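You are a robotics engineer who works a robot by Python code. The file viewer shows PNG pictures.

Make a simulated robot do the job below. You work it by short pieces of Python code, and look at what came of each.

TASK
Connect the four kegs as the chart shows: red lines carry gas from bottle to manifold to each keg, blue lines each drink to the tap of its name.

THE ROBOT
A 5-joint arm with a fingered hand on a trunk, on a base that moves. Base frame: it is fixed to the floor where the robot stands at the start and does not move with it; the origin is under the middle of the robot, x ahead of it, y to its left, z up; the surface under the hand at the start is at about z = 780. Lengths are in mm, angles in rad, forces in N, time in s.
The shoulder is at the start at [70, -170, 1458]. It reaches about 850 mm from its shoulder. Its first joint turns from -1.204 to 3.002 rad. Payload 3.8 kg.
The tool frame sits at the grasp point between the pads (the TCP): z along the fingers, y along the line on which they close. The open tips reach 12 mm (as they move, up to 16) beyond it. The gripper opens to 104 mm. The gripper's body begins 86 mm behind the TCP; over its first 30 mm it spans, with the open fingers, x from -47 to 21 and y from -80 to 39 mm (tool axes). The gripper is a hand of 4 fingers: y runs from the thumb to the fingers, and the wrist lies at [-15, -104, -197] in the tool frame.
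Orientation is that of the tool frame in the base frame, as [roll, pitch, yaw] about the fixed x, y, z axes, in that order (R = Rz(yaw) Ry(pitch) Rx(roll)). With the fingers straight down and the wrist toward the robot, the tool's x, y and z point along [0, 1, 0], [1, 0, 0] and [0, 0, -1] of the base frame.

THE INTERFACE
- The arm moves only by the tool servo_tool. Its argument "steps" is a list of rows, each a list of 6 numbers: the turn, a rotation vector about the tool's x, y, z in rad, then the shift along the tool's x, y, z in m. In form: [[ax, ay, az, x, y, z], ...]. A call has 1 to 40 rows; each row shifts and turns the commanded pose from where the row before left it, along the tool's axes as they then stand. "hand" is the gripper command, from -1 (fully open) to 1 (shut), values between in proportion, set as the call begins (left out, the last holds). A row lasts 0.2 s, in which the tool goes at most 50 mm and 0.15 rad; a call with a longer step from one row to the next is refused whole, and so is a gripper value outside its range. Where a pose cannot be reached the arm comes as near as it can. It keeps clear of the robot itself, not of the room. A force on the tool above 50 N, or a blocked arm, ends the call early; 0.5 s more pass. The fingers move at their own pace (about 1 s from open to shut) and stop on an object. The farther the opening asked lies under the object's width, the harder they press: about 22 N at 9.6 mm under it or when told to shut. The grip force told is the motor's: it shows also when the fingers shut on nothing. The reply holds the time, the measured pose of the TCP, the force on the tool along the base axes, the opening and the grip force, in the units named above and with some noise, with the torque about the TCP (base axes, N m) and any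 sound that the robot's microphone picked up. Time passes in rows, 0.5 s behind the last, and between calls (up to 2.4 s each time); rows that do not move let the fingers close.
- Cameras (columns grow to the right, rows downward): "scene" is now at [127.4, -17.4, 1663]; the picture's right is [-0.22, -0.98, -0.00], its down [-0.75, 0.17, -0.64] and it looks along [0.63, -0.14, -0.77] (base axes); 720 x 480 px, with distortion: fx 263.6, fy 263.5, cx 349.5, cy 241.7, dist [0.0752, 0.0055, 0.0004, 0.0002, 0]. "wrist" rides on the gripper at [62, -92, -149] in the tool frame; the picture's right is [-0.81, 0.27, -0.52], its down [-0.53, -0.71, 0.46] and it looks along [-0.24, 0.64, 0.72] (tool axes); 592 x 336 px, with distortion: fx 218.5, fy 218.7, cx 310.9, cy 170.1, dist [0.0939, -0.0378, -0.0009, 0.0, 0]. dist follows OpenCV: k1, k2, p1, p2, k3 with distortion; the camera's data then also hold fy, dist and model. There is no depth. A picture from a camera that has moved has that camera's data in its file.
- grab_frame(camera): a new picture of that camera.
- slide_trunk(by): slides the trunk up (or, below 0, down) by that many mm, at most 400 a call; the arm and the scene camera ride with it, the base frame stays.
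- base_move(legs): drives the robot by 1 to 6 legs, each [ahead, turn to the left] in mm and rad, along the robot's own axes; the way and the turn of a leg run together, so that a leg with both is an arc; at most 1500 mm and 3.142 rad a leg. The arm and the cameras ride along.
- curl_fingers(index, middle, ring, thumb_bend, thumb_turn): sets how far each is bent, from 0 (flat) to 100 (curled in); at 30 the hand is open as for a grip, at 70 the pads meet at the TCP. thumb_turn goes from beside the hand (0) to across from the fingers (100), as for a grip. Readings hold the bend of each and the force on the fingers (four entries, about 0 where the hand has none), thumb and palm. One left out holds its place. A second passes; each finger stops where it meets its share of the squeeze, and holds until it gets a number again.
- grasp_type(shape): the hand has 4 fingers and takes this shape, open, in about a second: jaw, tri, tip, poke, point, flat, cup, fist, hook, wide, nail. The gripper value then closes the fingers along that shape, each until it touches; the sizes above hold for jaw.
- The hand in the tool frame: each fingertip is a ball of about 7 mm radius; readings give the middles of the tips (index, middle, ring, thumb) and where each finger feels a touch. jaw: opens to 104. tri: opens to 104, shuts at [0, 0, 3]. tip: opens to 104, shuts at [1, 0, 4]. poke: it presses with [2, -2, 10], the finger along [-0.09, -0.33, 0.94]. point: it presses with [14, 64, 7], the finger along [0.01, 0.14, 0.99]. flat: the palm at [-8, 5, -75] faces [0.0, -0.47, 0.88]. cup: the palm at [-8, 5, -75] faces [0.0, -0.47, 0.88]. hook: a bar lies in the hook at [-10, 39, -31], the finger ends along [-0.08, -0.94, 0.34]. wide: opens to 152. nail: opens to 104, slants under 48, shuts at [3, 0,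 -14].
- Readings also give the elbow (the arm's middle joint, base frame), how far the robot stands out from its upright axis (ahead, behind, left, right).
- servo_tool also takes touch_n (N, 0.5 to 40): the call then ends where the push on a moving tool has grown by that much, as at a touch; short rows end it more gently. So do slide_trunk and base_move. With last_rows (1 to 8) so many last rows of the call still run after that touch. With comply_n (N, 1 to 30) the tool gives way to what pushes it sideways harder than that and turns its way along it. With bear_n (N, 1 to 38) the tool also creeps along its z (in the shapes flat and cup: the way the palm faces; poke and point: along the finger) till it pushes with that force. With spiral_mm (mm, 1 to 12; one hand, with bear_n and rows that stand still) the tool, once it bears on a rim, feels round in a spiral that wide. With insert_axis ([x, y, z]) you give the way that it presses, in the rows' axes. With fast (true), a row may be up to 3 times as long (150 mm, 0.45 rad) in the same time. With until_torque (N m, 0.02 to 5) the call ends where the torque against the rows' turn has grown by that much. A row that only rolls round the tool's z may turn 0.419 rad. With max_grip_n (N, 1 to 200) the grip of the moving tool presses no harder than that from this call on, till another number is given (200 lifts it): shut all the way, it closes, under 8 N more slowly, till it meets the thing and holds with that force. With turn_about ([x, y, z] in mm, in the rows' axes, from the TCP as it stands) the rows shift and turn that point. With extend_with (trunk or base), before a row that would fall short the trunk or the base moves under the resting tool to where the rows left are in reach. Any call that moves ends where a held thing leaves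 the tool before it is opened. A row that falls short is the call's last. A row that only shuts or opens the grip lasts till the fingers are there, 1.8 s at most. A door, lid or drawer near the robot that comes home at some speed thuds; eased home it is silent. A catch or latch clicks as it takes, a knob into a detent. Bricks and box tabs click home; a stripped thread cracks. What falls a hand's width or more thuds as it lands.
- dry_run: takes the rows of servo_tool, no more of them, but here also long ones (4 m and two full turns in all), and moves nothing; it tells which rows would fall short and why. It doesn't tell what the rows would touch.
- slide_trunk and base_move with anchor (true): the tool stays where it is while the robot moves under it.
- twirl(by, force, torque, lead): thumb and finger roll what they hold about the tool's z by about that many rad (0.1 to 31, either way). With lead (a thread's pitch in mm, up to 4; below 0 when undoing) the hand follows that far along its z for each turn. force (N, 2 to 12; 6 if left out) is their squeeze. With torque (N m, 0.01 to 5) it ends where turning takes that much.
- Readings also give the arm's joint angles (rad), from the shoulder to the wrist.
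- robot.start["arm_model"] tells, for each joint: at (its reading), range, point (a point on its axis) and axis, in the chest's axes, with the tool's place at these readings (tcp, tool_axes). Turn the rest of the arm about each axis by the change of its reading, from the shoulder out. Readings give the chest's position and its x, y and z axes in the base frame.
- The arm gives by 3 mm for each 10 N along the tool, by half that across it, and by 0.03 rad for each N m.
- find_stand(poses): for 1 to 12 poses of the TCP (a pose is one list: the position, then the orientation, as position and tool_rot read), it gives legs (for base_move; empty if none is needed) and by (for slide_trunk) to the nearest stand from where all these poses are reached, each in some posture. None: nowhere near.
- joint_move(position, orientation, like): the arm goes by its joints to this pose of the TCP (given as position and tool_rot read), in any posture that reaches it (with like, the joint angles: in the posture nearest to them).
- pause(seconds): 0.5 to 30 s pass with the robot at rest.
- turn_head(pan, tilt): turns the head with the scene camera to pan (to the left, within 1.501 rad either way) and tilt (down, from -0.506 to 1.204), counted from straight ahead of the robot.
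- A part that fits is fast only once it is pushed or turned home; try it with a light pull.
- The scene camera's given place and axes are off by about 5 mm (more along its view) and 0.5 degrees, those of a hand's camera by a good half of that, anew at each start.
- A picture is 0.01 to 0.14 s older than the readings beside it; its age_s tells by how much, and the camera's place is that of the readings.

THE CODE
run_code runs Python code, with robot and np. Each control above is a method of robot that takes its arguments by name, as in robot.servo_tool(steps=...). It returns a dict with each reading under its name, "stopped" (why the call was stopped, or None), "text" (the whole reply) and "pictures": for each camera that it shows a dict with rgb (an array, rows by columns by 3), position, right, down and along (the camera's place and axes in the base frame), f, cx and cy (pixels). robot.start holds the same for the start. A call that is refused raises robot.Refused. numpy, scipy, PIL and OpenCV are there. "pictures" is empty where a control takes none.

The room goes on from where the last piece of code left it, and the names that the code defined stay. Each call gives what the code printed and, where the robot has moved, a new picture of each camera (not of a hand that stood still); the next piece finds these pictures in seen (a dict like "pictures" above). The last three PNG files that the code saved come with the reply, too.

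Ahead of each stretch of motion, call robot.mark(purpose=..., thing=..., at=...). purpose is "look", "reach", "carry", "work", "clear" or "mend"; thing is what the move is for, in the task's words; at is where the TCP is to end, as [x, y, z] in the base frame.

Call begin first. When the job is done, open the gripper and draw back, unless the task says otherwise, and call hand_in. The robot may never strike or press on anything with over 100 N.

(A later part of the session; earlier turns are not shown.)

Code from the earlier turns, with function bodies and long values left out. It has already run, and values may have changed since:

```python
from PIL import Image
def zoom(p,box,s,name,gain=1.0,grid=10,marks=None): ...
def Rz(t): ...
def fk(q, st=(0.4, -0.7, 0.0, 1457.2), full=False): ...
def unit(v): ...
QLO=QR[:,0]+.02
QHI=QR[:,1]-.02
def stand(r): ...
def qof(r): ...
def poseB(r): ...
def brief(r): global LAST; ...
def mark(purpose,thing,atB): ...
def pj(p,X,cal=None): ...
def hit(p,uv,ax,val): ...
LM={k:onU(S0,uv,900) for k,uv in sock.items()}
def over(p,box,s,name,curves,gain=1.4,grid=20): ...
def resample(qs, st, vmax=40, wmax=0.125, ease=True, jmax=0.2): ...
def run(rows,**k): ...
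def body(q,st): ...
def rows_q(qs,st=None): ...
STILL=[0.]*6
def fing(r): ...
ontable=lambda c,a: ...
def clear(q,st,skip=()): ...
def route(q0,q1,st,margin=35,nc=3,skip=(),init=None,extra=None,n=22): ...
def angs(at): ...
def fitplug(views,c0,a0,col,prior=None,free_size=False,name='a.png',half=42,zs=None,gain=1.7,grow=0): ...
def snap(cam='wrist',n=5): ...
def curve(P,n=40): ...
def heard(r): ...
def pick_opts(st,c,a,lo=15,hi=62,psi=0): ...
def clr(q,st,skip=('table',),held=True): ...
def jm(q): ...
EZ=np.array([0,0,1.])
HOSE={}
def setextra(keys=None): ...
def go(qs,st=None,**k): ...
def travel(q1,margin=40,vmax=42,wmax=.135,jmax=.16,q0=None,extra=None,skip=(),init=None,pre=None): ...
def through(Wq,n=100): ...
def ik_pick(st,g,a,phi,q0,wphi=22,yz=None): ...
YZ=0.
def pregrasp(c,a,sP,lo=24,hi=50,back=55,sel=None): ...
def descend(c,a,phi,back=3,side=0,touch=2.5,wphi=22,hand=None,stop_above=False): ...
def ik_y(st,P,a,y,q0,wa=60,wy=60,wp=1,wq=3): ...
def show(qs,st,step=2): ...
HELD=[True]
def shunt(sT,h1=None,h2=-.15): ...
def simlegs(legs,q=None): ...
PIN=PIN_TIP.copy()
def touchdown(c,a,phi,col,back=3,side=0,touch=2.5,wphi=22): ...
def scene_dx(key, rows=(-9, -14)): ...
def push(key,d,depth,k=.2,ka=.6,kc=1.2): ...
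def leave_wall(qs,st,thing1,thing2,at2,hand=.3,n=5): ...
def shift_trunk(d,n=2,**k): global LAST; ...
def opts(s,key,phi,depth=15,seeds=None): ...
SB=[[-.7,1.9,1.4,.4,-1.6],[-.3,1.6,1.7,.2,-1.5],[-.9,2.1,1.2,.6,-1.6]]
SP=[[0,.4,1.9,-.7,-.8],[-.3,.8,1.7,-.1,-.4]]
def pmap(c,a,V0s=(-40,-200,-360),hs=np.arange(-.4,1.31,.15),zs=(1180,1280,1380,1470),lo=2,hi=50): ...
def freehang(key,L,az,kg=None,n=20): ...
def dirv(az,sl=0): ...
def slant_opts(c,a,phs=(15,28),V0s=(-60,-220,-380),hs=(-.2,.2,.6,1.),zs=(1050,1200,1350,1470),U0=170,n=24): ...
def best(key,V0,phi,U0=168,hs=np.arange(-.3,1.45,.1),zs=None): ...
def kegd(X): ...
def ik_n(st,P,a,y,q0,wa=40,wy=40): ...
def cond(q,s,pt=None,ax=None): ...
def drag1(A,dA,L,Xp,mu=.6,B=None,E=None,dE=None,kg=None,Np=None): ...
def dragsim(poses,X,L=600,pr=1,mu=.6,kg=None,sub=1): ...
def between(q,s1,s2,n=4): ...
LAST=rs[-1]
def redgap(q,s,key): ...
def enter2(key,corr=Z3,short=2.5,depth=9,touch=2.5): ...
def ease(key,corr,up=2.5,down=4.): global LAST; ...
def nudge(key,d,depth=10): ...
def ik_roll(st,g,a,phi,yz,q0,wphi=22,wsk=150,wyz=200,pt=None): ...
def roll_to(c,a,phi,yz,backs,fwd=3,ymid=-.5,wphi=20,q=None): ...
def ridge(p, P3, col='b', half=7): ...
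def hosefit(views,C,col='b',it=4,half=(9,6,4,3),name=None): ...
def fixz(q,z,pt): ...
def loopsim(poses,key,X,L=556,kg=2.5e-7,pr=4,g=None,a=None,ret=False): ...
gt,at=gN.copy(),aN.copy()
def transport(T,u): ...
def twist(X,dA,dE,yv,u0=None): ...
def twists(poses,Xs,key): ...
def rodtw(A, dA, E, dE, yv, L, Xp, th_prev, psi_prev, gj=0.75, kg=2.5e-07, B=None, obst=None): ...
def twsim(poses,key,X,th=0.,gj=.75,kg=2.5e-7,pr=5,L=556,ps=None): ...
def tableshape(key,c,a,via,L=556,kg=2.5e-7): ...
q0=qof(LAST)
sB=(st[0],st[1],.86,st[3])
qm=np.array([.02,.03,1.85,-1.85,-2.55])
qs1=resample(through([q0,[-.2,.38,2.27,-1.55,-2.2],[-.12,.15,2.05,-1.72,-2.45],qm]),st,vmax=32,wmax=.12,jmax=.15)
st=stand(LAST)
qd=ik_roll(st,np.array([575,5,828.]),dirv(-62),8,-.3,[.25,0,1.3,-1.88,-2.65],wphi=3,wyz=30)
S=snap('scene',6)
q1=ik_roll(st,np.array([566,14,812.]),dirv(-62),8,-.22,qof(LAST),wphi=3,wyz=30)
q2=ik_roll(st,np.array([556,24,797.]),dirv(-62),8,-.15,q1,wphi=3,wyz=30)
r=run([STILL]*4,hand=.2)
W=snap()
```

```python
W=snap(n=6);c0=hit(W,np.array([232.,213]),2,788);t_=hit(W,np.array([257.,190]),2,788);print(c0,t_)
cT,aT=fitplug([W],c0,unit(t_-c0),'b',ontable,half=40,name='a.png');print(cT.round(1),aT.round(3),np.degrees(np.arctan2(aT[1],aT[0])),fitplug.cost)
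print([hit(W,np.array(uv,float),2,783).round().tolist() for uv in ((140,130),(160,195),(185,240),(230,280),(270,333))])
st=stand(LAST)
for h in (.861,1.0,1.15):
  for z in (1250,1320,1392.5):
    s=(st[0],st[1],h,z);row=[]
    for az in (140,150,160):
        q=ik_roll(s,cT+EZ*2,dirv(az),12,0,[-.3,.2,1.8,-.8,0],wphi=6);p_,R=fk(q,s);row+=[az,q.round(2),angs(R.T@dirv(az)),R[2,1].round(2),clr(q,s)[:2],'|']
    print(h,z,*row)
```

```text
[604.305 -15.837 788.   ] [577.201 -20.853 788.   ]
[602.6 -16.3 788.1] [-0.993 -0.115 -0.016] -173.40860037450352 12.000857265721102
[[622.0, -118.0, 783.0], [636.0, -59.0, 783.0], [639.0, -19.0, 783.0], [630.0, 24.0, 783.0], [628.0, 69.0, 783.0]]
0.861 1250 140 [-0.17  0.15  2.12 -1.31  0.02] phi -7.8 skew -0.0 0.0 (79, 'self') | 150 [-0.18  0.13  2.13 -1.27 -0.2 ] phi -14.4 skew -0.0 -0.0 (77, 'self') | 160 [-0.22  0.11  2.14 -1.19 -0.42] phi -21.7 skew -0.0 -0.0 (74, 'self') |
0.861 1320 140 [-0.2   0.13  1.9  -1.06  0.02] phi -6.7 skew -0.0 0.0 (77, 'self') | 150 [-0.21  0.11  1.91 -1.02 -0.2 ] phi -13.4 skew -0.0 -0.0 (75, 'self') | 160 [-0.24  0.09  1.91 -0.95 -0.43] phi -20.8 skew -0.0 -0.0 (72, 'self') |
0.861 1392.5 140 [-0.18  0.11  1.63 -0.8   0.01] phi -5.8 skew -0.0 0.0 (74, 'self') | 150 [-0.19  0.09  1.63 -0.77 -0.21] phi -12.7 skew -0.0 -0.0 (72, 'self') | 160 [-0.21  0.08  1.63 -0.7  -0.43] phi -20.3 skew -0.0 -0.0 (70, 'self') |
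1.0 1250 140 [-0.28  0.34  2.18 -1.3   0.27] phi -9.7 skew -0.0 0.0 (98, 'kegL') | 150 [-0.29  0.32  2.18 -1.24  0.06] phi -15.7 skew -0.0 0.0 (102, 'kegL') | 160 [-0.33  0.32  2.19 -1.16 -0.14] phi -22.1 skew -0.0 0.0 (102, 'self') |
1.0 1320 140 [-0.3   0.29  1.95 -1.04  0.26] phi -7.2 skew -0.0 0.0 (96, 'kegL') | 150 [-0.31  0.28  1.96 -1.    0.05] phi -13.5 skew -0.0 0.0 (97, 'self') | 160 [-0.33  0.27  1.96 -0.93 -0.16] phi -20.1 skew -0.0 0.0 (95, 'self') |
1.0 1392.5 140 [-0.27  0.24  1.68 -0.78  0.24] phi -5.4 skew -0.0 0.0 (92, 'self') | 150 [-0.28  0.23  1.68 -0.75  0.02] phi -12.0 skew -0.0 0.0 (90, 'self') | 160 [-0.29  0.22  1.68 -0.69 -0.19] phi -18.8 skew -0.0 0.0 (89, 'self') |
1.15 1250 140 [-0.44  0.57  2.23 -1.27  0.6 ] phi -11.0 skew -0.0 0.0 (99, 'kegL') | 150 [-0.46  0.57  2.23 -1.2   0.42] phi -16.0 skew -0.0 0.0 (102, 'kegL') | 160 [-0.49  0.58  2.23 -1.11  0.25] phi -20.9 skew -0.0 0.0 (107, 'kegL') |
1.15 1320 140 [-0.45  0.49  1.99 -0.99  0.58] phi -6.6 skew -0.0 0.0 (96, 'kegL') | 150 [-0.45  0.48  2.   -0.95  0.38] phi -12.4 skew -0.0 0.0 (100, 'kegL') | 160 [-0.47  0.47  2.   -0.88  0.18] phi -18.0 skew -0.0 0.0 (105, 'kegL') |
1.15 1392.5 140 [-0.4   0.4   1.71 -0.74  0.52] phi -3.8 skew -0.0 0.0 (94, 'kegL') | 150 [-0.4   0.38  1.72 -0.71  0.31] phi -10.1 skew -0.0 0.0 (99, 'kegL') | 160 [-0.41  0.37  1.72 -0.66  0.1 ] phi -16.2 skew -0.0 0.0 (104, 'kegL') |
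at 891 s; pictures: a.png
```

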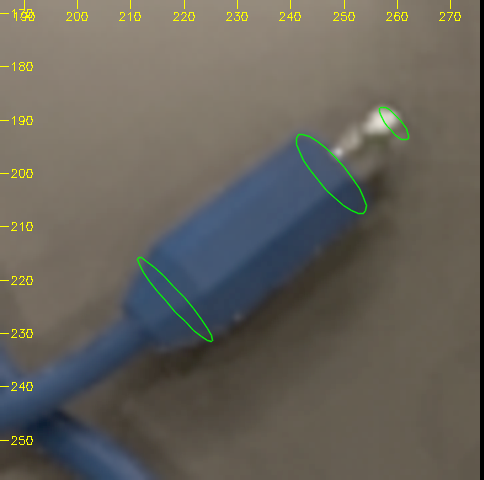

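```python
import time, inspect
print(brief(LAST) if callable(brief) else None)
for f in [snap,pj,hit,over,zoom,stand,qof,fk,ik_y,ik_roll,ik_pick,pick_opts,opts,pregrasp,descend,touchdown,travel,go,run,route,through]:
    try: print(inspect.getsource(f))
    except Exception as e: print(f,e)
```

```text
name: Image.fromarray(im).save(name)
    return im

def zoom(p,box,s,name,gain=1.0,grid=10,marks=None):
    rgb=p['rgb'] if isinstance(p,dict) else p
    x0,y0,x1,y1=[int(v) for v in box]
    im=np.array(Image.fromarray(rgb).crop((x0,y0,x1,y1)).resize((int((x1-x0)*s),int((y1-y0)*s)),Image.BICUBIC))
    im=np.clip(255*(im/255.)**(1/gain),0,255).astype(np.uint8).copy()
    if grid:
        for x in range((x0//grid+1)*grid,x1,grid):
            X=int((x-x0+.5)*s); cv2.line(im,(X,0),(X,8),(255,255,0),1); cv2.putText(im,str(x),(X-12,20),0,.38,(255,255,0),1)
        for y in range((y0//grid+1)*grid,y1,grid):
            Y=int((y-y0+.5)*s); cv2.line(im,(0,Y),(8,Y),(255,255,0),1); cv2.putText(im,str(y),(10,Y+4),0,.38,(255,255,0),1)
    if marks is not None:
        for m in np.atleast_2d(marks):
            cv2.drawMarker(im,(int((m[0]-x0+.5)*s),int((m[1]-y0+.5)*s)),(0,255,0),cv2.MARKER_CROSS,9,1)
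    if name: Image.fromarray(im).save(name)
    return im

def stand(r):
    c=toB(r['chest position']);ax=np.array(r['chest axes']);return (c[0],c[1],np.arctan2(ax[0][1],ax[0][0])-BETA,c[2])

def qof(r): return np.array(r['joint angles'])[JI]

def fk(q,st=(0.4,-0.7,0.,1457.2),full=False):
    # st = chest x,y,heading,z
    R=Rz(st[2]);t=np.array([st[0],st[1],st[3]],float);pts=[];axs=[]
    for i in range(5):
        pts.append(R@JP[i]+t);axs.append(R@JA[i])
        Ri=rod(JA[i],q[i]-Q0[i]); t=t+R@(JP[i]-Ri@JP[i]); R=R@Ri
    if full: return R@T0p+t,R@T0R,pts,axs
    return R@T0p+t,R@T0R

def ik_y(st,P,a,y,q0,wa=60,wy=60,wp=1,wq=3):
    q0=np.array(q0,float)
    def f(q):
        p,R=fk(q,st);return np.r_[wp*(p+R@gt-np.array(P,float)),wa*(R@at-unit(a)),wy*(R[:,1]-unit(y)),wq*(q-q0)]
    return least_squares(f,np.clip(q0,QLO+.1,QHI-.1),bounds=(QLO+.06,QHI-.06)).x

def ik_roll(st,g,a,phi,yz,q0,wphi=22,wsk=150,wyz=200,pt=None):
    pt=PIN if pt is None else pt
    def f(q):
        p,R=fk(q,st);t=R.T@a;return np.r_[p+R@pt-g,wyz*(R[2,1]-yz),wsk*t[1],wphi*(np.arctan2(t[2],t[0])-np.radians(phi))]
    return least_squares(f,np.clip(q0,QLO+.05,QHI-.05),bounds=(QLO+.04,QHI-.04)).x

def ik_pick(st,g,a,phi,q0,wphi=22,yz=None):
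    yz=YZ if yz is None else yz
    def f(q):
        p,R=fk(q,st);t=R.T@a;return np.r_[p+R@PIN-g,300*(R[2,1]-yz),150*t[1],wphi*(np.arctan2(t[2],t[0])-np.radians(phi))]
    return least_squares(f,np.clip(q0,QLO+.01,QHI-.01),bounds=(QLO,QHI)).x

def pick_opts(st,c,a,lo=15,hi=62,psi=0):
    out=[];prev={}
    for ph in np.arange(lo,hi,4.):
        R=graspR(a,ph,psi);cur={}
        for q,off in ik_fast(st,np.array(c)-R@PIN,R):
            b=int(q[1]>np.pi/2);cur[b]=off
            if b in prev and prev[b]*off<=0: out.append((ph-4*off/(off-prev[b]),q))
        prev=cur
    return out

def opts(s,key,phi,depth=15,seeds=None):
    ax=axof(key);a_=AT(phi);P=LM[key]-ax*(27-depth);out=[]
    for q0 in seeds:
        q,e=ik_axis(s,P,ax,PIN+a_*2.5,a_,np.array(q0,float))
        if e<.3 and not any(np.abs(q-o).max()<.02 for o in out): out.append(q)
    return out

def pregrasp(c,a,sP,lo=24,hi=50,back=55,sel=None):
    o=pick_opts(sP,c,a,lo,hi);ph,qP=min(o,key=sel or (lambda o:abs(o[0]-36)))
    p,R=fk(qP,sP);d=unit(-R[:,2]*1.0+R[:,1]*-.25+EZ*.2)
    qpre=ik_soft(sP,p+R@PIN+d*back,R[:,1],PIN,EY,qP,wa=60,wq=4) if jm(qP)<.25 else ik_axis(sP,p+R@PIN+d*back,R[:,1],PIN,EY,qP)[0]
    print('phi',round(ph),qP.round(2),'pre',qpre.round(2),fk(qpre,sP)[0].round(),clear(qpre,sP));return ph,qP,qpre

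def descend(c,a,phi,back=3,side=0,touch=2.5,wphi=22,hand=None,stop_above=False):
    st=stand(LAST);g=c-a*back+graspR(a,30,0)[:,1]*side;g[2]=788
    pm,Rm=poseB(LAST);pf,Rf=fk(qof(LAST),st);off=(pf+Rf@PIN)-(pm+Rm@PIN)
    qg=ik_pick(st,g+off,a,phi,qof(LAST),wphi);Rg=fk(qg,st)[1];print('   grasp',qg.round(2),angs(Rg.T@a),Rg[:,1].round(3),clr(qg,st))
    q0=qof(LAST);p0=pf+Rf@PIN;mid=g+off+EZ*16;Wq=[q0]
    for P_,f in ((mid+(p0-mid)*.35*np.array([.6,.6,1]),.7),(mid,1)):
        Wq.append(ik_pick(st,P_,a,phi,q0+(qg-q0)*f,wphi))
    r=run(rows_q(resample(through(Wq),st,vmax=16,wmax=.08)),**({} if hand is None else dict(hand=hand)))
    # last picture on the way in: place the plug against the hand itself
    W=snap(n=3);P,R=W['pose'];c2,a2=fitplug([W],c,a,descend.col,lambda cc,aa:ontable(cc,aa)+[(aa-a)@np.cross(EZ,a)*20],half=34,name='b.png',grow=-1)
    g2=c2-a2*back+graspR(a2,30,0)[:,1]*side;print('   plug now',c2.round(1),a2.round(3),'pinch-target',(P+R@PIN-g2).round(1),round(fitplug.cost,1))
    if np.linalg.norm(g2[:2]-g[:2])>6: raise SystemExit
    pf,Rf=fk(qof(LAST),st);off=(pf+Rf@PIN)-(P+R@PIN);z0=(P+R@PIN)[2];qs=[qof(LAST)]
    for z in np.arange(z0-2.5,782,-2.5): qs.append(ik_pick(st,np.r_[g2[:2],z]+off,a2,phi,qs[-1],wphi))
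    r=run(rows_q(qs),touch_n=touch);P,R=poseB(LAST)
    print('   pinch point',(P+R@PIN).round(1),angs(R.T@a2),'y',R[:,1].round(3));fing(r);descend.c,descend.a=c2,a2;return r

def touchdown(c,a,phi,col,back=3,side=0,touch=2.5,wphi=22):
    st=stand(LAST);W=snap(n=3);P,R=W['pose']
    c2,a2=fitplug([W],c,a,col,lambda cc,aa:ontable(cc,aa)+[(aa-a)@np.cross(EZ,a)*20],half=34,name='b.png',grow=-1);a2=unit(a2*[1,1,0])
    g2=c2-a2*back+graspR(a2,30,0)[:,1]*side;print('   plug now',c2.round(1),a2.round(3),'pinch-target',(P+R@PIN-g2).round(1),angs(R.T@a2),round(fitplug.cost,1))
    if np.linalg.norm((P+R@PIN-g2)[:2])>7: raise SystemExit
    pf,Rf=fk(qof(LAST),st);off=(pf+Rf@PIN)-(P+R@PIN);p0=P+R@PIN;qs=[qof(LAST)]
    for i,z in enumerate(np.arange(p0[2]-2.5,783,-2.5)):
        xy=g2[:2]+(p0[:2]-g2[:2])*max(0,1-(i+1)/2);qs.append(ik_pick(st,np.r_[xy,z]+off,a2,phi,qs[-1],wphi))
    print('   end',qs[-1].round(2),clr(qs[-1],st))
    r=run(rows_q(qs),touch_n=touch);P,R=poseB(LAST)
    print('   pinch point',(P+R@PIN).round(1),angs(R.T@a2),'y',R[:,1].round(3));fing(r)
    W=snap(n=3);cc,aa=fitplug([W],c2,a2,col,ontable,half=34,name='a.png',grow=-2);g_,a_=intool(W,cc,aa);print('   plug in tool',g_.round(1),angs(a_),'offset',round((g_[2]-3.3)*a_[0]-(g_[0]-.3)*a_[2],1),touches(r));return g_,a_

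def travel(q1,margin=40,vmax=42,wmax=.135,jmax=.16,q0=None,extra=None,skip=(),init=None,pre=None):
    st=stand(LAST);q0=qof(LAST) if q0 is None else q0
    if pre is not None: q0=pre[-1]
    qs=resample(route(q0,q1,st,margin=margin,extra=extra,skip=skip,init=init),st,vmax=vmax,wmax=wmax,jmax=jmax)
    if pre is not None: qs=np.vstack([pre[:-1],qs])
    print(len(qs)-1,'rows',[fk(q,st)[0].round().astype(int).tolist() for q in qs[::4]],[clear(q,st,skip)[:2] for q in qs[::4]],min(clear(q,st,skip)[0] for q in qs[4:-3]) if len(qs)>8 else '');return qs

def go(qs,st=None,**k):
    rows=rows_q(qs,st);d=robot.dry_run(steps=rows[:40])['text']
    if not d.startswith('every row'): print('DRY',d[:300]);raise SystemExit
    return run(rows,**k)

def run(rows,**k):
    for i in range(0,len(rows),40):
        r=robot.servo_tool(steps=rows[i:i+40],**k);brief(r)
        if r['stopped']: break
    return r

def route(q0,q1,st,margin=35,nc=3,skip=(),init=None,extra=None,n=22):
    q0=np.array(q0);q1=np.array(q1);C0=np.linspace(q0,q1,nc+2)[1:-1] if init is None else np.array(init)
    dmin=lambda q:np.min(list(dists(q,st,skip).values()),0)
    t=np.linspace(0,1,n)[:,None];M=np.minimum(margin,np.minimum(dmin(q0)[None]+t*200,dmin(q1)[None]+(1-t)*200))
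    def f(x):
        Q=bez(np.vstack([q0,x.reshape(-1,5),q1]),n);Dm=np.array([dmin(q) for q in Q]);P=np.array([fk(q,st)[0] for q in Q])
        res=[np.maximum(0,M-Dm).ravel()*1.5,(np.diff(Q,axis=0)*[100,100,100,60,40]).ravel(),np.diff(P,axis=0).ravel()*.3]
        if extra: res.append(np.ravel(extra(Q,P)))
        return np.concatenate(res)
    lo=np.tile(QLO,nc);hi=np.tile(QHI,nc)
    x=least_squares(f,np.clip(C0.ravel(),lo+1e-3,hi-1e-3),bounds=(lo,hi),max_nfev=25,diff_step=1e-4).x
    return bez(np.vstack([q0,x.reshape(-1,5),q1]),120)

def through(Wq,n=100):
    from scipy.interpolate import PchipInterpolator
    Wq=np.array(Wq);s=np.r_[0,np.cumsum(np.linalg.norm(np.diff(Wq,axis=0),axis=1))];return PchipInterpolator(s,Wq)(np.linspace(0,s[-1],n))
at 891 s; pictures: none, as the robot has not moved
```

```python
print(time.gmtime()[3:5])
S=robot.grab_frame(camera='scene')['pictures']['scene']
W=robot.grab_frame(camera='wrist')['pictures']['wrist']
Image.fromarray(S['rgb']).resize((1440,960),Image.BICUBIC).save('a.png')
Image.fromarray(W['rgb']).resize((1184,672),Image.BICUBIC).save('b.png')
print(QLO,QHI,PIN,gt,at,YZ,SB,SP)
print(LM)
```

```text
(12, 15)
[-1.132 -0.381  0.055 -1.987 -2.982] [2.947 2.546 2.493 1.987 2.982] [ 0.3 -0.5  3.3] [ 3.  -1.2  5. ] [0.956 0.    0.292] 0.0 [[-0.7, 1.9, 1.4, 0.4, -1.6], [-0.3, 1.6, 1.7, 0.2, -1.5], [-0.9, 2.1, 1.2, 0.6, -1.6]] [[0, 0.4, 1.9, -0.7, -0.8], [-0.3, 0.8, 1.7, -0.1, -0.4]]
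{'bot': array([ 881.313,  257.52 , 1090.915]), 'gasin': array([ 920.729,  102.12 , 1082.692]), 'gL': array([ 920.255,    3.192, 1082.701]), 'gC': array([ 919.046, -167.237, 1082.713]), 'gG': array([ 918.067, -337.709, 1082.674]), 'gT': array([ 916.955, -507.484, 1082.742]), 'tC': array([ 920.133,    2.483, 1202.645]), 'tT': array([ 918.935, -167.582, 1202.63 ]), 'tL': array([ 917.542, -337.551, 1202.725]), 'tG': array([ 916.63 , -507.487, 1202.611]), 'kLg': array([812.027,  25.557, 990.519]), 'kLo': array([811.855, -26.251, 990.569]), 'kCg': array([ 821.871, -143.691,  990.411]), 'kCo': array([ 821.038, -195.998,  990.461]), 'kGg': array([ 823.636, -308.955,  990.488]), 'kGo': array([ 823.205, -361.035,  990.456]), 'kTg': array([ 820.44 , -455.83 ,  990.513]), 'kTo': array([ 819.844, -507.345,  990.488]), 'R1L': array([406.184, 240.528, 788.294]), 'R1R': array([ 404.57 , -132.977,  788.147]), 'B1L': array([456.097, 294.654, 788.   ]), 'B1R': array([ 419., -299.,  789.]), 'B2L': array([473.45 , 123.294, 788.001]), 'B2R': array([ 469.981, -469.826,  788.377]), 'R2L': array([527.042,  94.127, 788.021]), 'R2R': array([ 525., -272.,  789.]), 'R3L': array([ 591.151, -109.297,  788.   ]), 'R3R': array([ 579.58 , -481.801,  788.001]), 'B3L': array([605.852, 256.136, 788.001]), 'B3R': array([ 636.076, -336.459,  788.001]), 'B4L': array([689.003, -97.112, 788.001]), 'B4R': array([ 668.43 , -692.419,  788.195]), 'R4f': array([ 837.585, -648.858,  788.364]), 'R4n': array([ 466.312, -612.173,  788.244])}
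at 891 s; pictures: a.png, b.png
```

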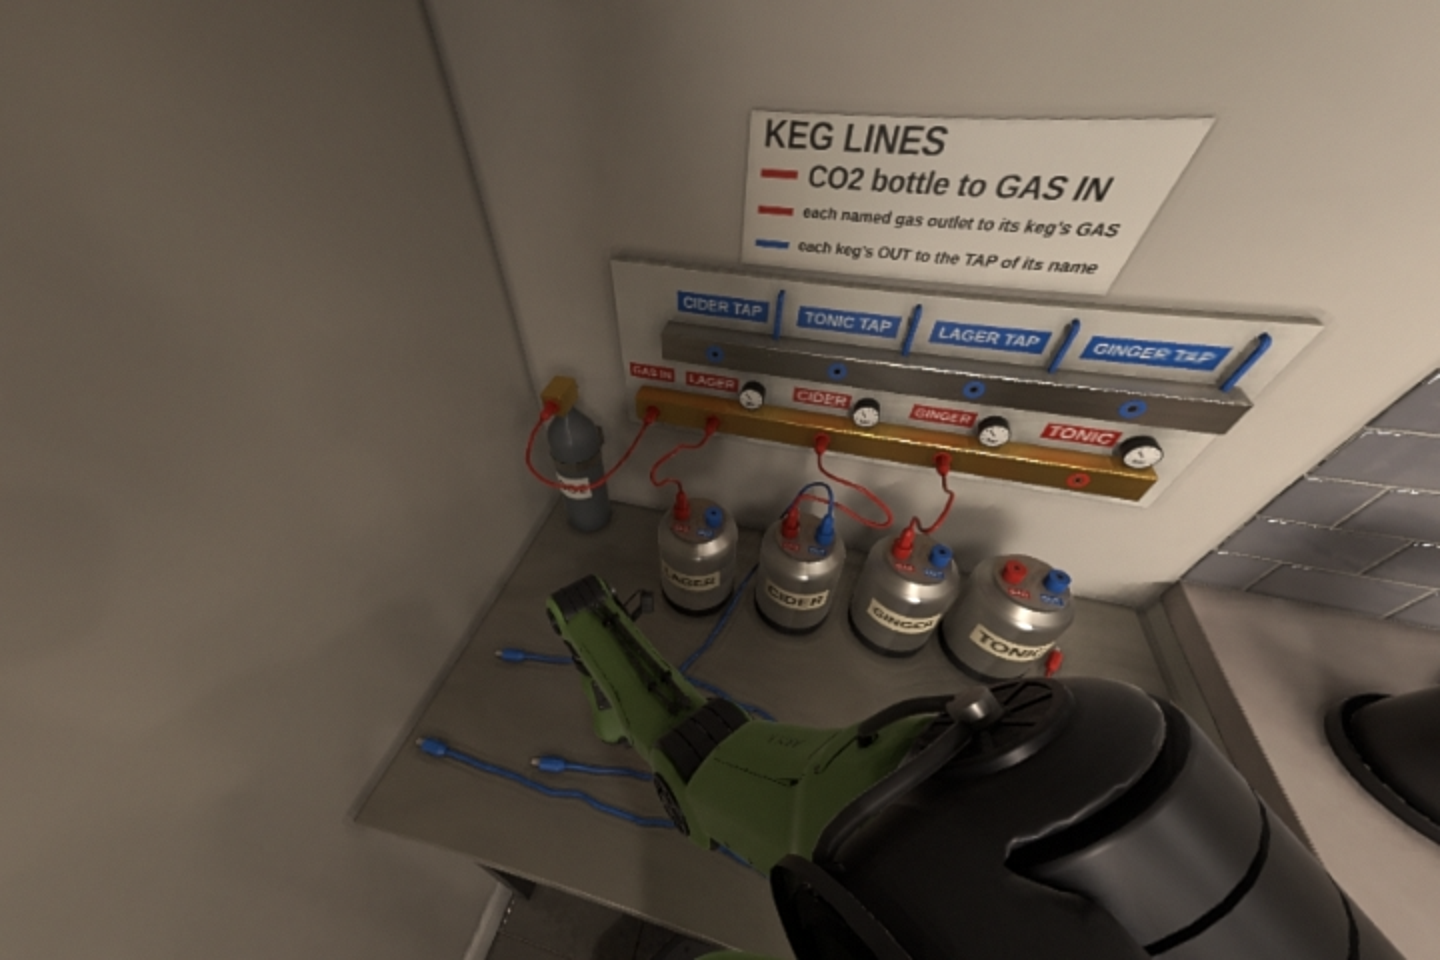

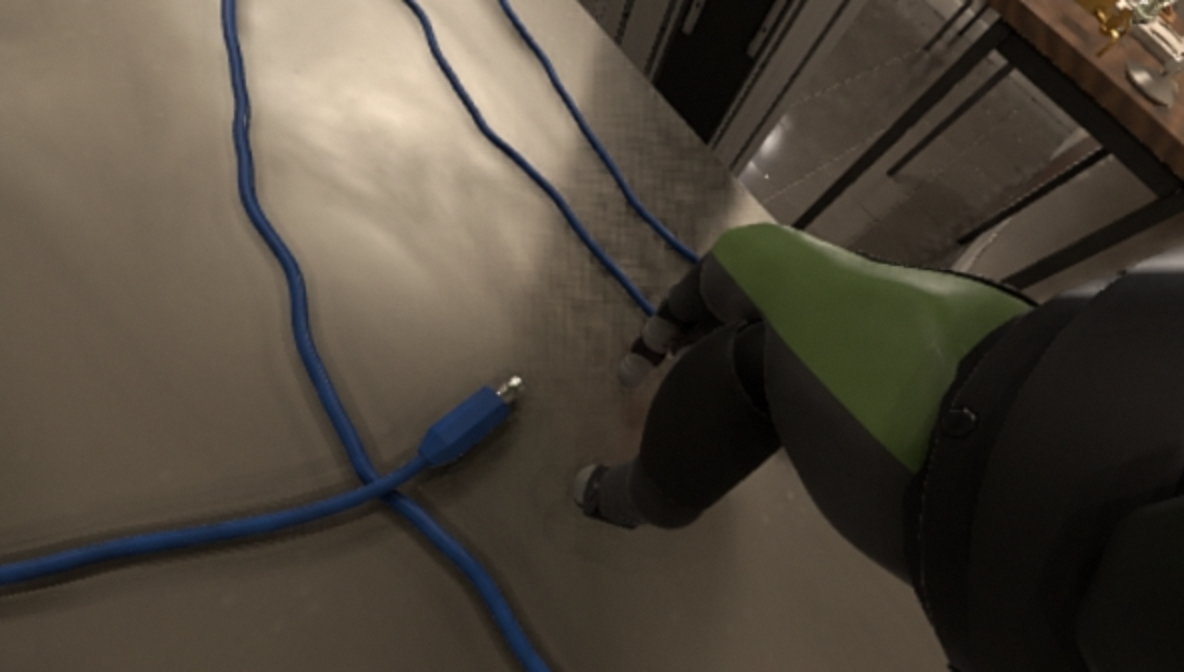

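```python
cT=np.array([602.6,-16.3,788]);aT=dirv(-173)
setextra(['R5','R2','R1','R3'])
res=[]
t0=time.time()
for V0 in (0,-100,-200,-300,-400):
  for h in np.arange(-.6,2.3,.2):
    for z in (1000,1100,1200,1300,1400,1490):
        s=(175,V0,h,z)
        if np.linalg.norm(cT-(np.array([175,V0,z])+Rz(h)@[70,-170,0]))>860: continue
        for ph,q in pick_opts(s,cT,aT,-30,70):
            if jm(q)<.03: continue
            c1=clr(q,s)
            if c1[0]<5: continue
            res.append((ph,s,q,c1))
res.sort(key=lambda x:-x[0])
print(len(res),time.time()-t0)
for r in res[:25]: print(round(r[0],1),np.round(r[1],2),r[2].round(2),r[3])
print(robot.start.get('trunk_range'), [k for k in robot.start.keys()])
```

```text
60 6.919878005981445
25.5 [ 175.     0.     0.6 1100. ] [-0.89  2.18  1.91  0.67  1.53] (9, 'kegC', 26)
25.0 [ 175.  -100.     0.8 1100. ] [-0.85  2.11  1.95  0.54  1.66] (6, 'kegC', 26)
24.6 [ 175. -100.    1. 1200.] [-1.09  1.84  1.81  0.49  1.46] (9, 'kegC', 26)
24.5 [ 175.  -200.     1.2 1200. ] [-1.05  1.78  1.79  0.42  1.59] (7, 'kegC', 26)
20.6 [ 175. -200.    2. 1400.] [-0.93  0.69  0.85  0.86  1.16] (26, 'kegC', 9)
20.5 [ 175. -100.    2. 1400.] [-0.96  0.56  0.67  1.06  1.03] (26, 'kegC', 25)
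14.5 [ 175. -300.    2. 1400.] [-0.84  0.8   0.96  0.64  1.24] (37, 'kegC', 26)
14.4 [ 175.  -400.     2.2 1400. ] [-0.69  0.79  0.6   0.8   1.36] (35, 'kegC', 26)
14.1 [ 175.  -100.     1.8 1400. ] [-1.01  0.7   1.01  0.77  0.97] (37, 'kegC', 25)
12.7 [ 175.     0.     1.8 1400. ] [-1.06  0.57  0.86  0.92  0.8 ] (46, 'kegC', 25)
9.7 [ 175.  -200.     1.8 1400. ] [-0.97  0.81  1.26  0.41  0.99] (62, 'kegC', 25)
7.7 [ 175.  -400.     1.8 1300. ] [-0.91  1.26  1.49  0.15  1.45] (49, 'x3', 4)
6.3 [ 175.     0.     1.6 1400. ] [-1.07  0.7   1.12  0.68  0.73] (57, 'kegC', 25)
3.3 [ 175. -200.    2. 1490.] [-0.64  0.52  0.54  0.74  0.81] (71, 'kegC', 25)
3.3 [ 175.  -100.     1.6 1400. ] [-1.02  0.79  1.35  0.38  0.78] (71, 'kegC', 25)
3.2 [ 175.  -300.     1.6 1300. ] [-0.95  1.26  1.72 -0.01  1.25] (42, 'x3', 4)
-1.6 [ 175.  -100.     1.8 1490. ] [-0.73  0.51  0.72  0.67  0.6 ] (80, 'kegC', 25)
-1.9 [ 175.  -400.     1.2 1000. ] [-0.62  2.47  1.98  0.08  2.14] (67, 'x3', 4)
-2.2 [ 175. -400.    2. 1400.] [-0.78  0.88  1.23  0.06  1.09] (98, 'kegL', 13)
-2.6 [ 175.  -200.     1.4 1300. ] [-0.99  1.21  1.9  -0.17  0.95] (48, 'x3', 3)
-3.0 [ 175. -300.    2. 1490.] [-0.61  0.59  0.79  0.38  0.78] (97, 'kegC', 25)
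-3.6 [ 175.  -300.     1.8 1400. ] [-0.82  0.84  1.41  0.02  0.9 ] (95, 'x3', 4)
-3.6 [ 175.     0.     1.4 1400. ] [-1.06  0.78  1.4   0.36  0.51] (92, 'kegC', 25)
-4.8 [ 175.  -100.     1.2 1300. ] [-1.04  1.22  1.92 -0.08  0.8 ] (73, 'x3', 4)
-5.3 [ 175.    0.    1. 1300.] [-1.09  1.28  1.87  0.07  0.68] (93, 'kegL', 13)
None ['stopped', 'text', 'time_s', 'position', 'tool_rot', 'ft_force', 'ft_torque', 'grip_width', 'gripper_force', 'shape', 'bend', 'finger forces', 'fingertips', 'joint angles', 'elbow', 'trunk travel left (down, up)', 'robot x, y, heading', 'stands out', 'chest position', 'chest axes', 'head pan, tilt', 'pictures', 'arm_model']
at 891 s; pictures: none, as the robot has not moved
```

```python
st=stand(LAST);print(st)
for h in np.arange(.86,1.95,.12):
    for z in (1080,1120,1160,1200,1240,1280,1320,1360,1392):
        s=(st[0],st[1],h,z)
        for ph,q in pick_opts(s,cT,aT,4,34):
            print(round(h,2),z,round(ph,1),q.round(2),round(jm(q),2),clr(q,s),clr(q,s,())[:3],round(cond(q,s)))
for h in (.86,1.0,1.1,1.2,1.3):
    for z in (1300,1392,1470):
        s=(st[0],st[1],h,z)
        for q in opts(s,'tC',15,seeds=SB): print('tap',h,z,q.round(2),round(jm(q),2),clr(q,s),round(cond(q,s)))
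```

```text
(np.float64(167.53513294349267), np.float64(-197.26892616326128), np.float64(0.8613909688821471), np.float64(1392.5))
0.98 1080 25.8 [-0.79  2.09  1.89  0.54  1.84] 0.34 (-1, 'kegC', 26) (-1, 'kegC', 26) 4
0.98 1120 10.7 [-0.82  2.08  2.07  0.13  1.64] 0.31 (35, 'x3', 4) (19, 'table', 20) 10
1.1 1160 23.7 [-0.93  1.88  1.86  0.4   1.64] 0.21 (12, 'kegC', 26) (11, 'table', 20) 7
1.58 1320 18.4 [-1.05  1.15  1.47  0.46  1.25] 0.08 (31, 'kegC', 26) (18, 'table', 20) 21
1.7 1360 13.9 [-1.02  0.97  1.35  0.46  1.14] 0.11 (45, 'kegC', 9) (21, 'table', 20) 25
1.82 1360 21.8 [-1.01  0.89  1.13  0.74  1.23] 0.12 (20, 'kegC', 26) (15, 'table', 20) 22
1.82 1392 12.9 [-0.96  0.82  1.14  0.58  1.09] 0.17 (45, 'kegC', 9) (22, 'table', 20) 24
1.94 1360 27.1 [-1.    0.8   0.93  0.93  1.28] 0.13 (8, 'kegC', 26) (8, 'kegC', 26) 20
1.94 1392 19.3 [-0.97  0.75  0.97  0.77  1.15] 0.16 (32, 'kegC', 9) (16, 'table', 20) 20
tap 0.86 1300 [-0.57  2.19  1.47  0.47 -1.25] 0.35 (8, 'tapbar', 18) 52
tap 0.86 1392 [-0.8   2.3   1.44  0.4  -1.25] 0.25 (8, 'tapbar', 18) 56
tap 0.86 1470 [-1.01  2.41  1.36  0.36 -1.2 ] 0.12 (8, 'tapbar', 18) 57
tap 1.0 1392 [-0.51  1.68  1.47  0.39 -1.58] 0.63 (11, 'tapbar', 16) 42
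tap 1.0 1470 [-0.85  2.    1.43  0.29 -1.43] 0.29 (8, 'tapbar', 18) 59
tap 1.1 1470 [-0.5   1.41  1.33  0.46 -1.78] 0.64 (12, 'tapbar', 16) 18
tap 1.2 1470 [ 0.33  0.8   0.2   1.54 -2.03] -0.15 (-44, 'x2', 26) 27
at 891 s; pictures: none, as the robot has not moved
```

```python
for h in np.arange(1.3,1.86,.08):
    for z in np.arange(1230,1400,10):
        s=(st[0],st[1],h,z)
        for ph,q in pick_opts(s,cT,aT,8,22):
            if 11<ph<18: print(round(h,2),z,round(ph,1),q.round(2),round(jm(q),2),clr(q,s),clr(q,s,())[:3],round(cond(q,s)))
for h in (.9,.96,1.02,1.08):
    for z in (1400,1440,1480):
        s=(st[0],st[1],h,z)
        for q in opts(s,'tC',14,seeds=SB): print('tap',h,z,q.round(2),round(jm(q),2),clr(q,s),round(cond(q,s)),fk(q,s)[1][:,1].round(2))
```

```text
1.3 1250 16.4 [-0.87  1.39  1.73  0.32  1.35] 0.26 (27, 'x3', 4) (27, 'x3', 4) 14
1.38 1280 12.1 [-0.98  1.34  1.7   0.26  1.27] 0.16 (43, 'kegC', 26) (29, 'table', 20) 17
1.46 1300 13.6 [-1.03  1.27  1.63  0.3   1.24] 0.11 (43, 'kegC', 26) (23, 'table', 20) 20
1.54 1320 14.1 [-1.04  1.17  1.55  0.35  1.2 ] 0.09 (44, 'kegC', 26) (21, 'table', 20) 23
1.62 1340 14.1 [-1.04  1.07  1.46  0.4   1.17] 0.1 (45, 'kegC', 9) (20, 'table', 20) 25
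1.7 1350 17.3 [-1.02  0.99  1.32  0.55  1.2 ] 0.11 (32, 'kegC', 26) (19, 'table', 20) 24
1.7 1360 13.9 [-1.02  0.97  1.35  0.46  1.14] 0.11 (45, 'kegC', 9) (21, 'table', 20) 25
1.78 1370 16.6 [-0.99  0.89  1.19  0.62  1.17] 0.14 (32, 'kegC', 9) (20, 'table', 20) 23
1.78 1380 13.6 [-0.99  0.87  1.22  0.54  1.11] 0.14 (45, 'kegC', 9) (21, 'table', 20) 25
1.86 1390 15.9 [-0.99  0.8   1.13  0.6   1.1 ] 0.14 (45, 'kegC', 9) (18, 'table', 20) 24
tap 0.9 1400 [-0.77  2.18  1.44  0.39 -1.32] 0.36 (7, 'tapbar', 18) 57 [-0.   -0.26 -0.97]
tap 0.9 1440 [-0.89  2.26  1.41  0.37 -1.29] 0.24 (7, 'tapbar', 18) 58 [-0.   -0.36 -0.93]
tap 0.9 1480 [-1.01  2.33  1.36  0.35 -1.25] 0.12 (7, 'tapbar', 18) 58 [-0.   -0.46 -0.89]
tap 0.96 1400 [-0.67  1.95  1.47  0.37 -1.45] 0.47 (8, 'tapbar', 18) 56 [-0.   -0.09 -1.  ]
tap 0.96 1440 [-0.81  2.06  1.44  0.34 -1.4 ] 0.32 (7, 'tapbar', 18) 58 [-0.   -0.25 -0.97]
tap 0.96 1480 [-0.95  2.17  1.39  0.32 -1.34] 0.18 (7, 'tapbar', 18) 59 [-0.   -0.38 -0.93]
tap 1.02 1400 [-0.47  1.59  1.43  0.43 -1.65] 0.66 (11, 'tapbar', 16) 35 [ 0.    0.19 -0.98]
tap 1.02 1440 [-0.68  1.8   1.44  0.35 -1.55] 0.45 (8, 'tapbar', 18) 52 [-0.   -0.07 -1.  ]
tap 1.02 1480 [-0.86  1.97  1.41  0.31 -1.45] 0.27 (7, 'tapbar', 18) 58 [-0.   -0.27 -0.96]
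tap 1.08 1440 [-0.35  1.3   1.28  0.57 -1.83] 0.78 (-21, 'tapbar', 23) 12 [ 0.    0.38 -0.92]
tap 1.08 1480 [-0.71  1.69  1.39  0.35 -1.62] 0.42 (8, 'tapbar', 18) 45 [-0.   -0.08 -1.  ]
at 891 s; pictures: none, as the robot has not moved
```

```python
sP=(st[0],st[1],1.46,1296)
ph,qP,qpre=pregrasp(cT,aT,sP,4,34,back=55,sel=lambda o:abs(o[0]-15))
p,R=fk(qP,sP);print(R.round(2))
def at_(q,s): p,R=fk(q,s);return (p+R@PIN).round(),angs(R.T@aT),R[:,1].round(2)
print(at_(qpre,sP))
for P_ in [(590,-30,840),(570,-30,850),(550,-20,860),(530,-10,870)]:
    qI=ik_y(sP,P_,R@at,R[:,1],qP,wa=40,wy=40,wq=10)
    print(P_,qI.round(2),at_(qI,sP),[clear(qI,(st[0],st[1],h,1392.5)) for h in (.86,1.0,1.15,1.3,1.46)],clear(qI,sP))
print(HOSE['R1'],HOSE['R2'],HOSE['R3'])
S=snap('scene',4)
over(S,(290,190,520,340),6,'a.png',[curve(HOSE[k],45) for k in ('R1','R2','R3')]);
```

```text
phi 16 [-1.06  1.3   1.65  0.3   1.26] pre [-1.05  1.36  1.39  0.84  1.54] [619. -25. 843.] (-18, 'kegC', 29)
[[-0.95 -0.12 -0.27]
 [-0.12  0.99 -0.03]
 [ 0.27  0.   -0.96]]
(array([617., -25., 841.]), 'phi 36.9 skew -1.1', array([-0.1 ,  0.99,  0.03]))
(590, -30, 840) [-1.07  1.36  1.46  0.8   1.42] (array([594., -27., 837.]), 'phi 34.8 skew 4.0', array([-0.19,  0.98,  0.08])) [(70, 'kegG', 15), (21, 'x3', 28), (-34, 'x3', 8), (15, 'x2', 9), (46, 'x2', 29)] (-2, 'kegC', 29)
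(570, -30, 850) [-1.07  1.35  1.5   0.84  1.44] (array([574., -27., 846.]), 'phi 38.6 skew 4.6', array([-0.2 ,  0.97,  0.1 ])) [(85, 'kegG', 13), (20, 'x3', 28), (-28, 'x3', 8), (19, 'x3', 7), (54, 'x2', 29)] (4, 'kegC', 29)
(550, -20, 860) [-1.07  1.38  1.56  0.81  1.48] (array([553., -17., 856.]), 'phi 41.0 skew 5.5', array([-0.22,  0.97,  0.09])) [(79, 'x3', 28), (3, 'x3', 28), (-21, 'x3', 8), (35, 'x3', 7), (71, 'x2', 29)] (21, 'kegC', 29)
(530, -10, 870) [-1.07  1.42  1.62  0.77  1.53] (array([533.,  -6., 865.]), 'phi 43.0 skew 6.6', array([-0.23,  0.97,  0.08])) [(59, 'x3', 28), (-9, 'x3', 28), (-5, 'x3', 8), (54, 'x3', 7), (60, 'x1', 28)] (36, 'kegL', 28)
[[ 911.    -167.    1083.   ]
 [ 891.999 -163.892 1082.898]
 [ 874.748 -169.521 1083.12 ]
 [ 859.611 -180.48  1083.909]
 [ 846.949 -193.374 1085.506]
 [ 836.588 -206.459 1087.738]
 [ 827.348 -221.094 1089.658]
 [ 817.936 -238.981 1090.232]
 [ 807.493 -260.272 1088.517]
 [ 799.441 -269.733 1084.484]
 [ 797.954 -254.202 1078.796]
 [ 802.221 -232.048 1072.636]
 [ 809.938 -215.541 1067.137]
 [ 818.006 -200.955 1063.242]
 [ 823.308 -183.529 1061.828]
 [ 824.662 -163.483 1060.784]
 [ 823.84  -148.651 1053.433]
 [ 822.559 -143.934 1036.234]
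 [ 821.699 -144.529 1015.212]
 [ 822.    -144.     998.   ]] [[ 912.    3. 1083.]
 [ 887.    3. 1083.]
 [ 845.    4. 1090.]
 [ 810.   10. 1115.]
 [ 785.   18. 1150.]
 [ 755.   28. 1160.]
 [ 735.   35. 1135.]
 [ 755.   35. 1100.]
 [ 795.   30. 1068.]
 [ 812.   26. 1024.]
 [ 812.   26.  999.]] [[ 912. -335. 1083.]
 [ 887. -335. 1083.]
 [ 845. -334. 1090.]
 [ 810. -328. 1115.]
 [ 785. -320. 1150.]
 [ 755. -310. 1160.]
 [ 735. -303. 1135.]
 [ 755. -303. 1100.]
 [ 795. -308. 1068.]
 [ 823. -312. 1024.]
 [ 823. -312.  999.]]
at 891 s; pictures: a.png
```

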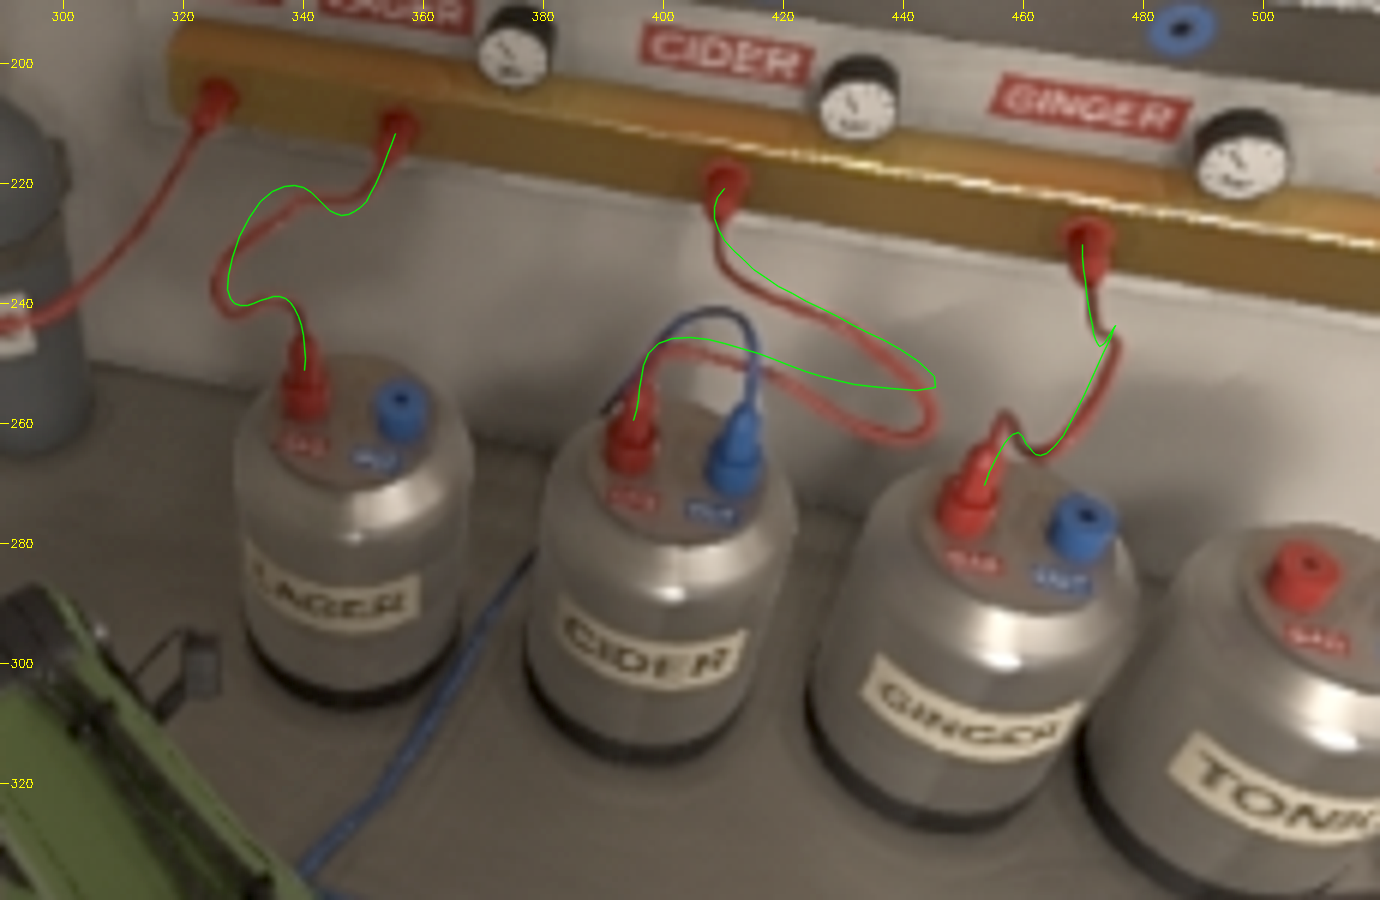

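```python
for h,z in ((1.3,1252),(1.34,1264),(1.38,1275),(1.42,1286),(1.46,1297)):
    s=(st[0],st[1],h,z);o=pick_opts(s,cT,aT,4,34)
    if not o: print(h,z,'none');continue
    ph,q=o[0];out=[]
    for dz in (0,18,45):
        q2=ik_pick(s,cT+EZ*dz,aT,15,q);p,R=fk(q2,s);out.append((dz,q2.round(2).tolist(),angs(R.T@aT),round(R[2,1],2),round(np.linalg.norm(p+R@PIN-cT-EZ*dz),1)))
    P,r=body(q,s)
    print(h,z,round(ph,1),clr(q,s),'wrist',fk(q,s,True)[2][3].round(),'elbow',fk(q,s,True)[2][2].round(),[clr(q,(s[0],s[1],h,z+d))[:2] for d in (50,100,150,200)])
    for x in out: print('    ',x)
```

```text
1.3 1252 none
1.34 1264 none
1.38 1275 none
1.42 1286 15.5 (42, 'kegC', 26) wrist [ 685. -111.  977.] elbow [ 666. -252. 1223.] [(65, 'kegC'), (74, 'kegL'), (89, 'x1'), (85, 'x1')]
     (0, [-1.06, 1.36, 1.69, 0.26, 1.28], 'phi 15.4 skew 0.0', np.float64(-0.0), np.float64(0.0))
     (18, [-1.07, 1.41, 1.61, 0.46, 1.4], 'phi 23.8 skew 0.1', np.float64(-0.0), np.float64(0.6))
     (45, [-1.06, 1.44, 1.52, 0.69, 1.54], 'phi 33.7 skew 0.2', np.float64(0.0), np.float64(1.0))
1.46 1297 15.3 (43, 'kegC', 26) wrist [ 685. -111.  977.] elbow [ 661. -248. 1225.] [(65, 'kegL'), (74, 'kegL'), (89, 'x1'), (85, 'x1')]
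     (0, [-1.06, 1.3, 1.66, 0.28, 1.25], 'phi 15.3 skew 0.0', np.float64(-0.0), np.float64(0.0))
     (18, [-1.07, 1.35, 1.58, 0.47, 1.38], 'phi 23.4 skew 0.1', np.float64(-0.0), np.float64(0.6))
     (45, [-1.07, 1.39, 1.49, 0.7, 1.51], 'phi 33.2 skew 0.2', np.float64(0.0), np.float64(1.0))
at 891 s; pictures: none, as the robot has not moved
```

```python
sP=(st[0],st[1],1.44,1291.5)
ph,qP=pick_opts(sP,cT,aT,4,34)[0];print(ph,qP.round(2))
sH=(st[0],st[1],1.44,1392.5);q0=qof(LAST)
for qM in ([-.8,1.1,1.95,-.2,.8],[-.85,1.2,1.95,-.1,1.0],[-.7,1.0,2.0,-.3,.6],[-.9,1.25,1.9,0,1.1]):
    print(qM,[(clear(qM,(st[0],st[1],h,1392.5)),fk(qM,(st[0],st[1],h,1392.5))[0].round().tolist()) for h in (.86,1.05,1.25,1.44)])
qM=np.array([-.85,1.15,2.0,-.15,1.0])
qs1=travel(qM,margin=45);show(qs1,st,3)
qs2=resample(route(qM,qP,sH,margin=50),sH,vmax=35,wmax=.12);show(qs2,sH,2)
```

```text
15.403314872113082 [-1.05  1.32  1.66  0.29  1.27]
[-0.8, 1.1, 1.95, -0.2, 0.8] [((53, 'kegC', 20), [662.0, -181.0, 920.0]), ((78, 'kegL', 20), [650.0, -88.0, 920.0]), ((89, 'kegL', 20), [618.0, 5.0, 920.0]), ((101, 'x3', 3), [572.0, 87.0, 920.0])]
[-0.85, 1.2, 1.95, -0.1, 1.0] [((63, 'x3', 28), [647.0, -176.0, 931.0]), ((70, 'x3', 8), [634.0, -86.0, 931.0]), ((84, 'x3', 6), [603.0, 4.0, 931.0]), ((97, 'x1', 28), [557.0, 83.0, 931.0])]
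[-0.7, 1.0, 2.0, -0.3, 0.6] [((53, 'kegC', 20), [676.0, -150.0, 937.0]), ((68, 'kegL', 20), [658.0, -55.0, 937.0]), ((101, 'x3', 5), [620.0, 39.0, 937.0]), ((94, 'x3', 3), [567.0, 120.0, 937.0])]
[-0.9, 1.25, 1.9, 0, 1.1] [((57, 'x3', 28), [639.0, -192.0, 924.0]), ((55, 'x3', 8), [630.0, -103.0, 924.0]), ((76, 'x3', 6), [602.0, -13.0, 924.0]), ((89, 'x1', 28), [559.0, 65.0, 924.0])]
29 rows [[556, 21, 801], [598, 8, 828], [631, -13, 843], [657, -41, 848], [679, -75, 854], [690, -116, 871], [673, -148, 900], [633, -167, 929]] [(3, 'table'), (32, 'table'), (44, 'table'), (47, 'table'), (45, 'table'), (54, 'kegC'), (49, 'kegC'), (77, 'kegC')] 32
[ 0.42 -0.07  0.93 -1.87 -2.66] [560.  19. 797.] [ 0.49 -0.87 -0.12] [-0.87 -0.47 -0.15] 9 (3, 'table', 27)
[ 0.39 -0.03  1.08 -1.87 -2.37] [591.   9. 819.] [ 0.24 -0.97 -0.03] [-0.92 -0.22 -0.31] 12 (26, 'table', 27)
[ 0.32  0.01  1.25 -1.81 -2.04] [619.  -6. 834.] [-0.08 -1.   -0.04] [-0.86  0.09 -0.51] 13 (40, 'table', 25)
[ 0.24  0.06  1.4  -1.7  -1.7 ] [640. -24. 842.] [-0.39 -0.91 -0.17] [-0.66  0.4  -0.64] 12 (46, 'table', 25)
[ 0.14  0.12  1.55 -1.54 -1.36] [658. -46. 845.] [-0.61 -0.7  -0.37] [-0.37  0.66 -0.66] 13 (47, 'table', 27)
[ 0.    0.2   1.68 -1.34 -0.99] [674. -70. 847.] [-0.7  -0.41 -0.58] [-0.04  0.84 -0.54] 14 (45, 'table', 27)
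[-0.17  0.31  1.8  -1.08 -0.57] [687. -98. 855.] [-0.68 -0.04 -0.74] [ 0.25  0.92 -0.29] 19 (48, 'kegL', 20)
[-0.37  0.49  1.91 -0.78 -0.1 ] [ 689. -126.  872.] [-0.62  0.29 -0.73] [0.41 0.91 0.02] 23 (48, 'kegC', 20)
[-0.59  0.72  1.97 -0.49  0.37] [ 672. -147.  895.] [-0.67  0.48 -0.56] [0.44 0.87 0.22] 23 (49, 'kegC', 20)
[-0.79  1.03  2.   -0.23  0.84] [ 639. -163.  918.] [-0.81  0.49 -0.31] [0.43 0.87 0.25] 22 (70, 'kegC', 20)
[-0.85  1.15  2.   -0.15  1.  ] [ 626. -166.  927.] [-0.86  0.46 -0.22] [0.42 0.88 0.22] 22 (79, 'kegC', 20)
[-0.85  1.15  2.   -0.15  1.  ] [535.  79. 927.] [-0.97 -0.08 -0.22] [-0.13  0.97  0.22] 22 (107, 'x3', 3)
[-0.94  1.23  1.85  0.05  1.12] [562.  40. 904.] [-0.99 -0.11 -0.13] [-0.13  0.98  0.14] 20 (97, 'x1', 28)
[-1.03  1.31  1.69  0.25  1.25] [595.  -6. 891.] [-0.99 -0.12 -0.04] [-0.12  0.99  0.03] 19 (81, 'kegL', 13)
[-1.05  1.32  1.66  0.29  1.27] [601. -15. 889.] [-0.99 -0.12 -0.02] [-0.12  0.99  0.01] 19 (75, 'kegL', 13)
at 891 s; pictures: none, as the robot has not moved
```

```python
HOSE['B4']=np.array([(640,-18,790),(680,-33,790),(730,-56,800),(780,-78,840),(830,-95,920),(852,-130,1020),(850,-170,1070),(825,-196,1055),(821,-196,1010.)])
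setextra(['R5','R2','R1','R3','B4'])
qM=np.array([-.85,1.17,2.03,-.12,1.03])
qs1=travel(qM,margin=55,extra=lambda Q,P:np.r_[np.maximum(0,P[:,0]-625)*1.0]);show(qs1,st,4)
mark('reach','the free plug of the blue CIDER line',cT+EZ*100)
r=go(qs1,hand=.35)
if not r['stopped']:
    brief(robot.base_move(legs=[[0,float(1.44-stand(LAST)[2])]]));st=stand(LAST);print(np.round(st,3))
    S=snap('scene',2);Image.fromarray(S['rgb']).resize((1440,960),Image.BICUBIC).save('a.png')
```

```text
29 rows [[556, 21, 801], [585, 9, 828], [602, -12, 848], [610, -40, 857], [617, -73, 861], [625, -110, 873], [623, -138, 900], [618, -153, 941]] [(3, 'table'), (32, 'table'), (49, 'table'), (55, 'x4'), (55, 'table'), (62, 'table'), (93, 'table'), (89, 'x3')] 32
[ 0.42 -0.07  0.93 -1.87 -2.66] [560.  19. 797.] [ 0.49 -0.87 -0.12] [-0.87 -0.47 -0.15] 9 (3, 'table', 27)
[ 0.36 -0.04  1.16 -1.87 -2.24] [588.   5. 824.] [ 0.12 -0.99 -0.01] [-0.92 -0.11 -0.36] 13 (32, 'table', 25)
[ 0.25  0.    1.41 -1.81 -1.77] [604. -17. 845.] [-0.33 -0.94 -0.09] [-0.76  0.32 -0.57] 13 (49, 'table', 25)
[ 0.1   0.06  1.64 -1.67 -1.3 ] [610. -45. 854.] [-0.68 -0.67 -0.31] [-0.38  0.68 -0.63] 14 (55, 'x4', 25)
[-0.1   0.15  1.85 -1.43 -0.8 ] [616. -77. 857.] [-0.8  -0.23 -0.55] [ 0.07  0.88 -0.47] 17 (55, 'table', 27)
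[-0.36  0.32  2.01 -1.05 -0.21] [ 623. -111.  867.] [-0.71  0.27 -0.65] [ 0.44  0.89 -0.11] 22 (62, 'table', 27)
[-0.63  0.63  2.07 -0.59  0.43] [ 622. -137.  894.] [-0.69  0.56 -0.46] [0.53 0.82 0.21] 22 (93, 'table', 27)
[-0.84  1.12  2.04 -0.15  0.99] [ 614. -151.  936.] [-0.86  0.47 -0.19] [0.42 0.87 0.25] 22 (89, 'x3', 28)
[-0.85  1.17  2.03 -0.12  1.03] [ 615. -151.  940.] [-0.88  0.44 -0.18] [0.4  0.88 0.24] 23 (82, 'x3', 28)
t=896.8 stop=None P=[ 616.3 -153.1  945.1] F=[-0.8  0.5  0.3] T=[ 0.   -0.01 -0.01] w=33.9 gf=0.1 q=[-0.85   1.161  2.035 -0.124  1.025] st=[ 166.085 -197.756    0.861 1394.2  ]
    ["joints allow a turn about the tool's z of: [0.0, 0.0]"]
t=898.9 stop=None P=[519.2  85.4 944.7] F=[-0.5  0.3  0.2] T=[0.01 0.01 0.02] w=33.9 gf=0.1 q=[-0.85   1.155  2.035 -0.126  1.019] st=[ 166.421 -198.016    1.437 1394.1  ]
[ 166.421 -198.016    1.437 1394.1  ]
at 899 s; pictures: scene, wrist, a.png
```

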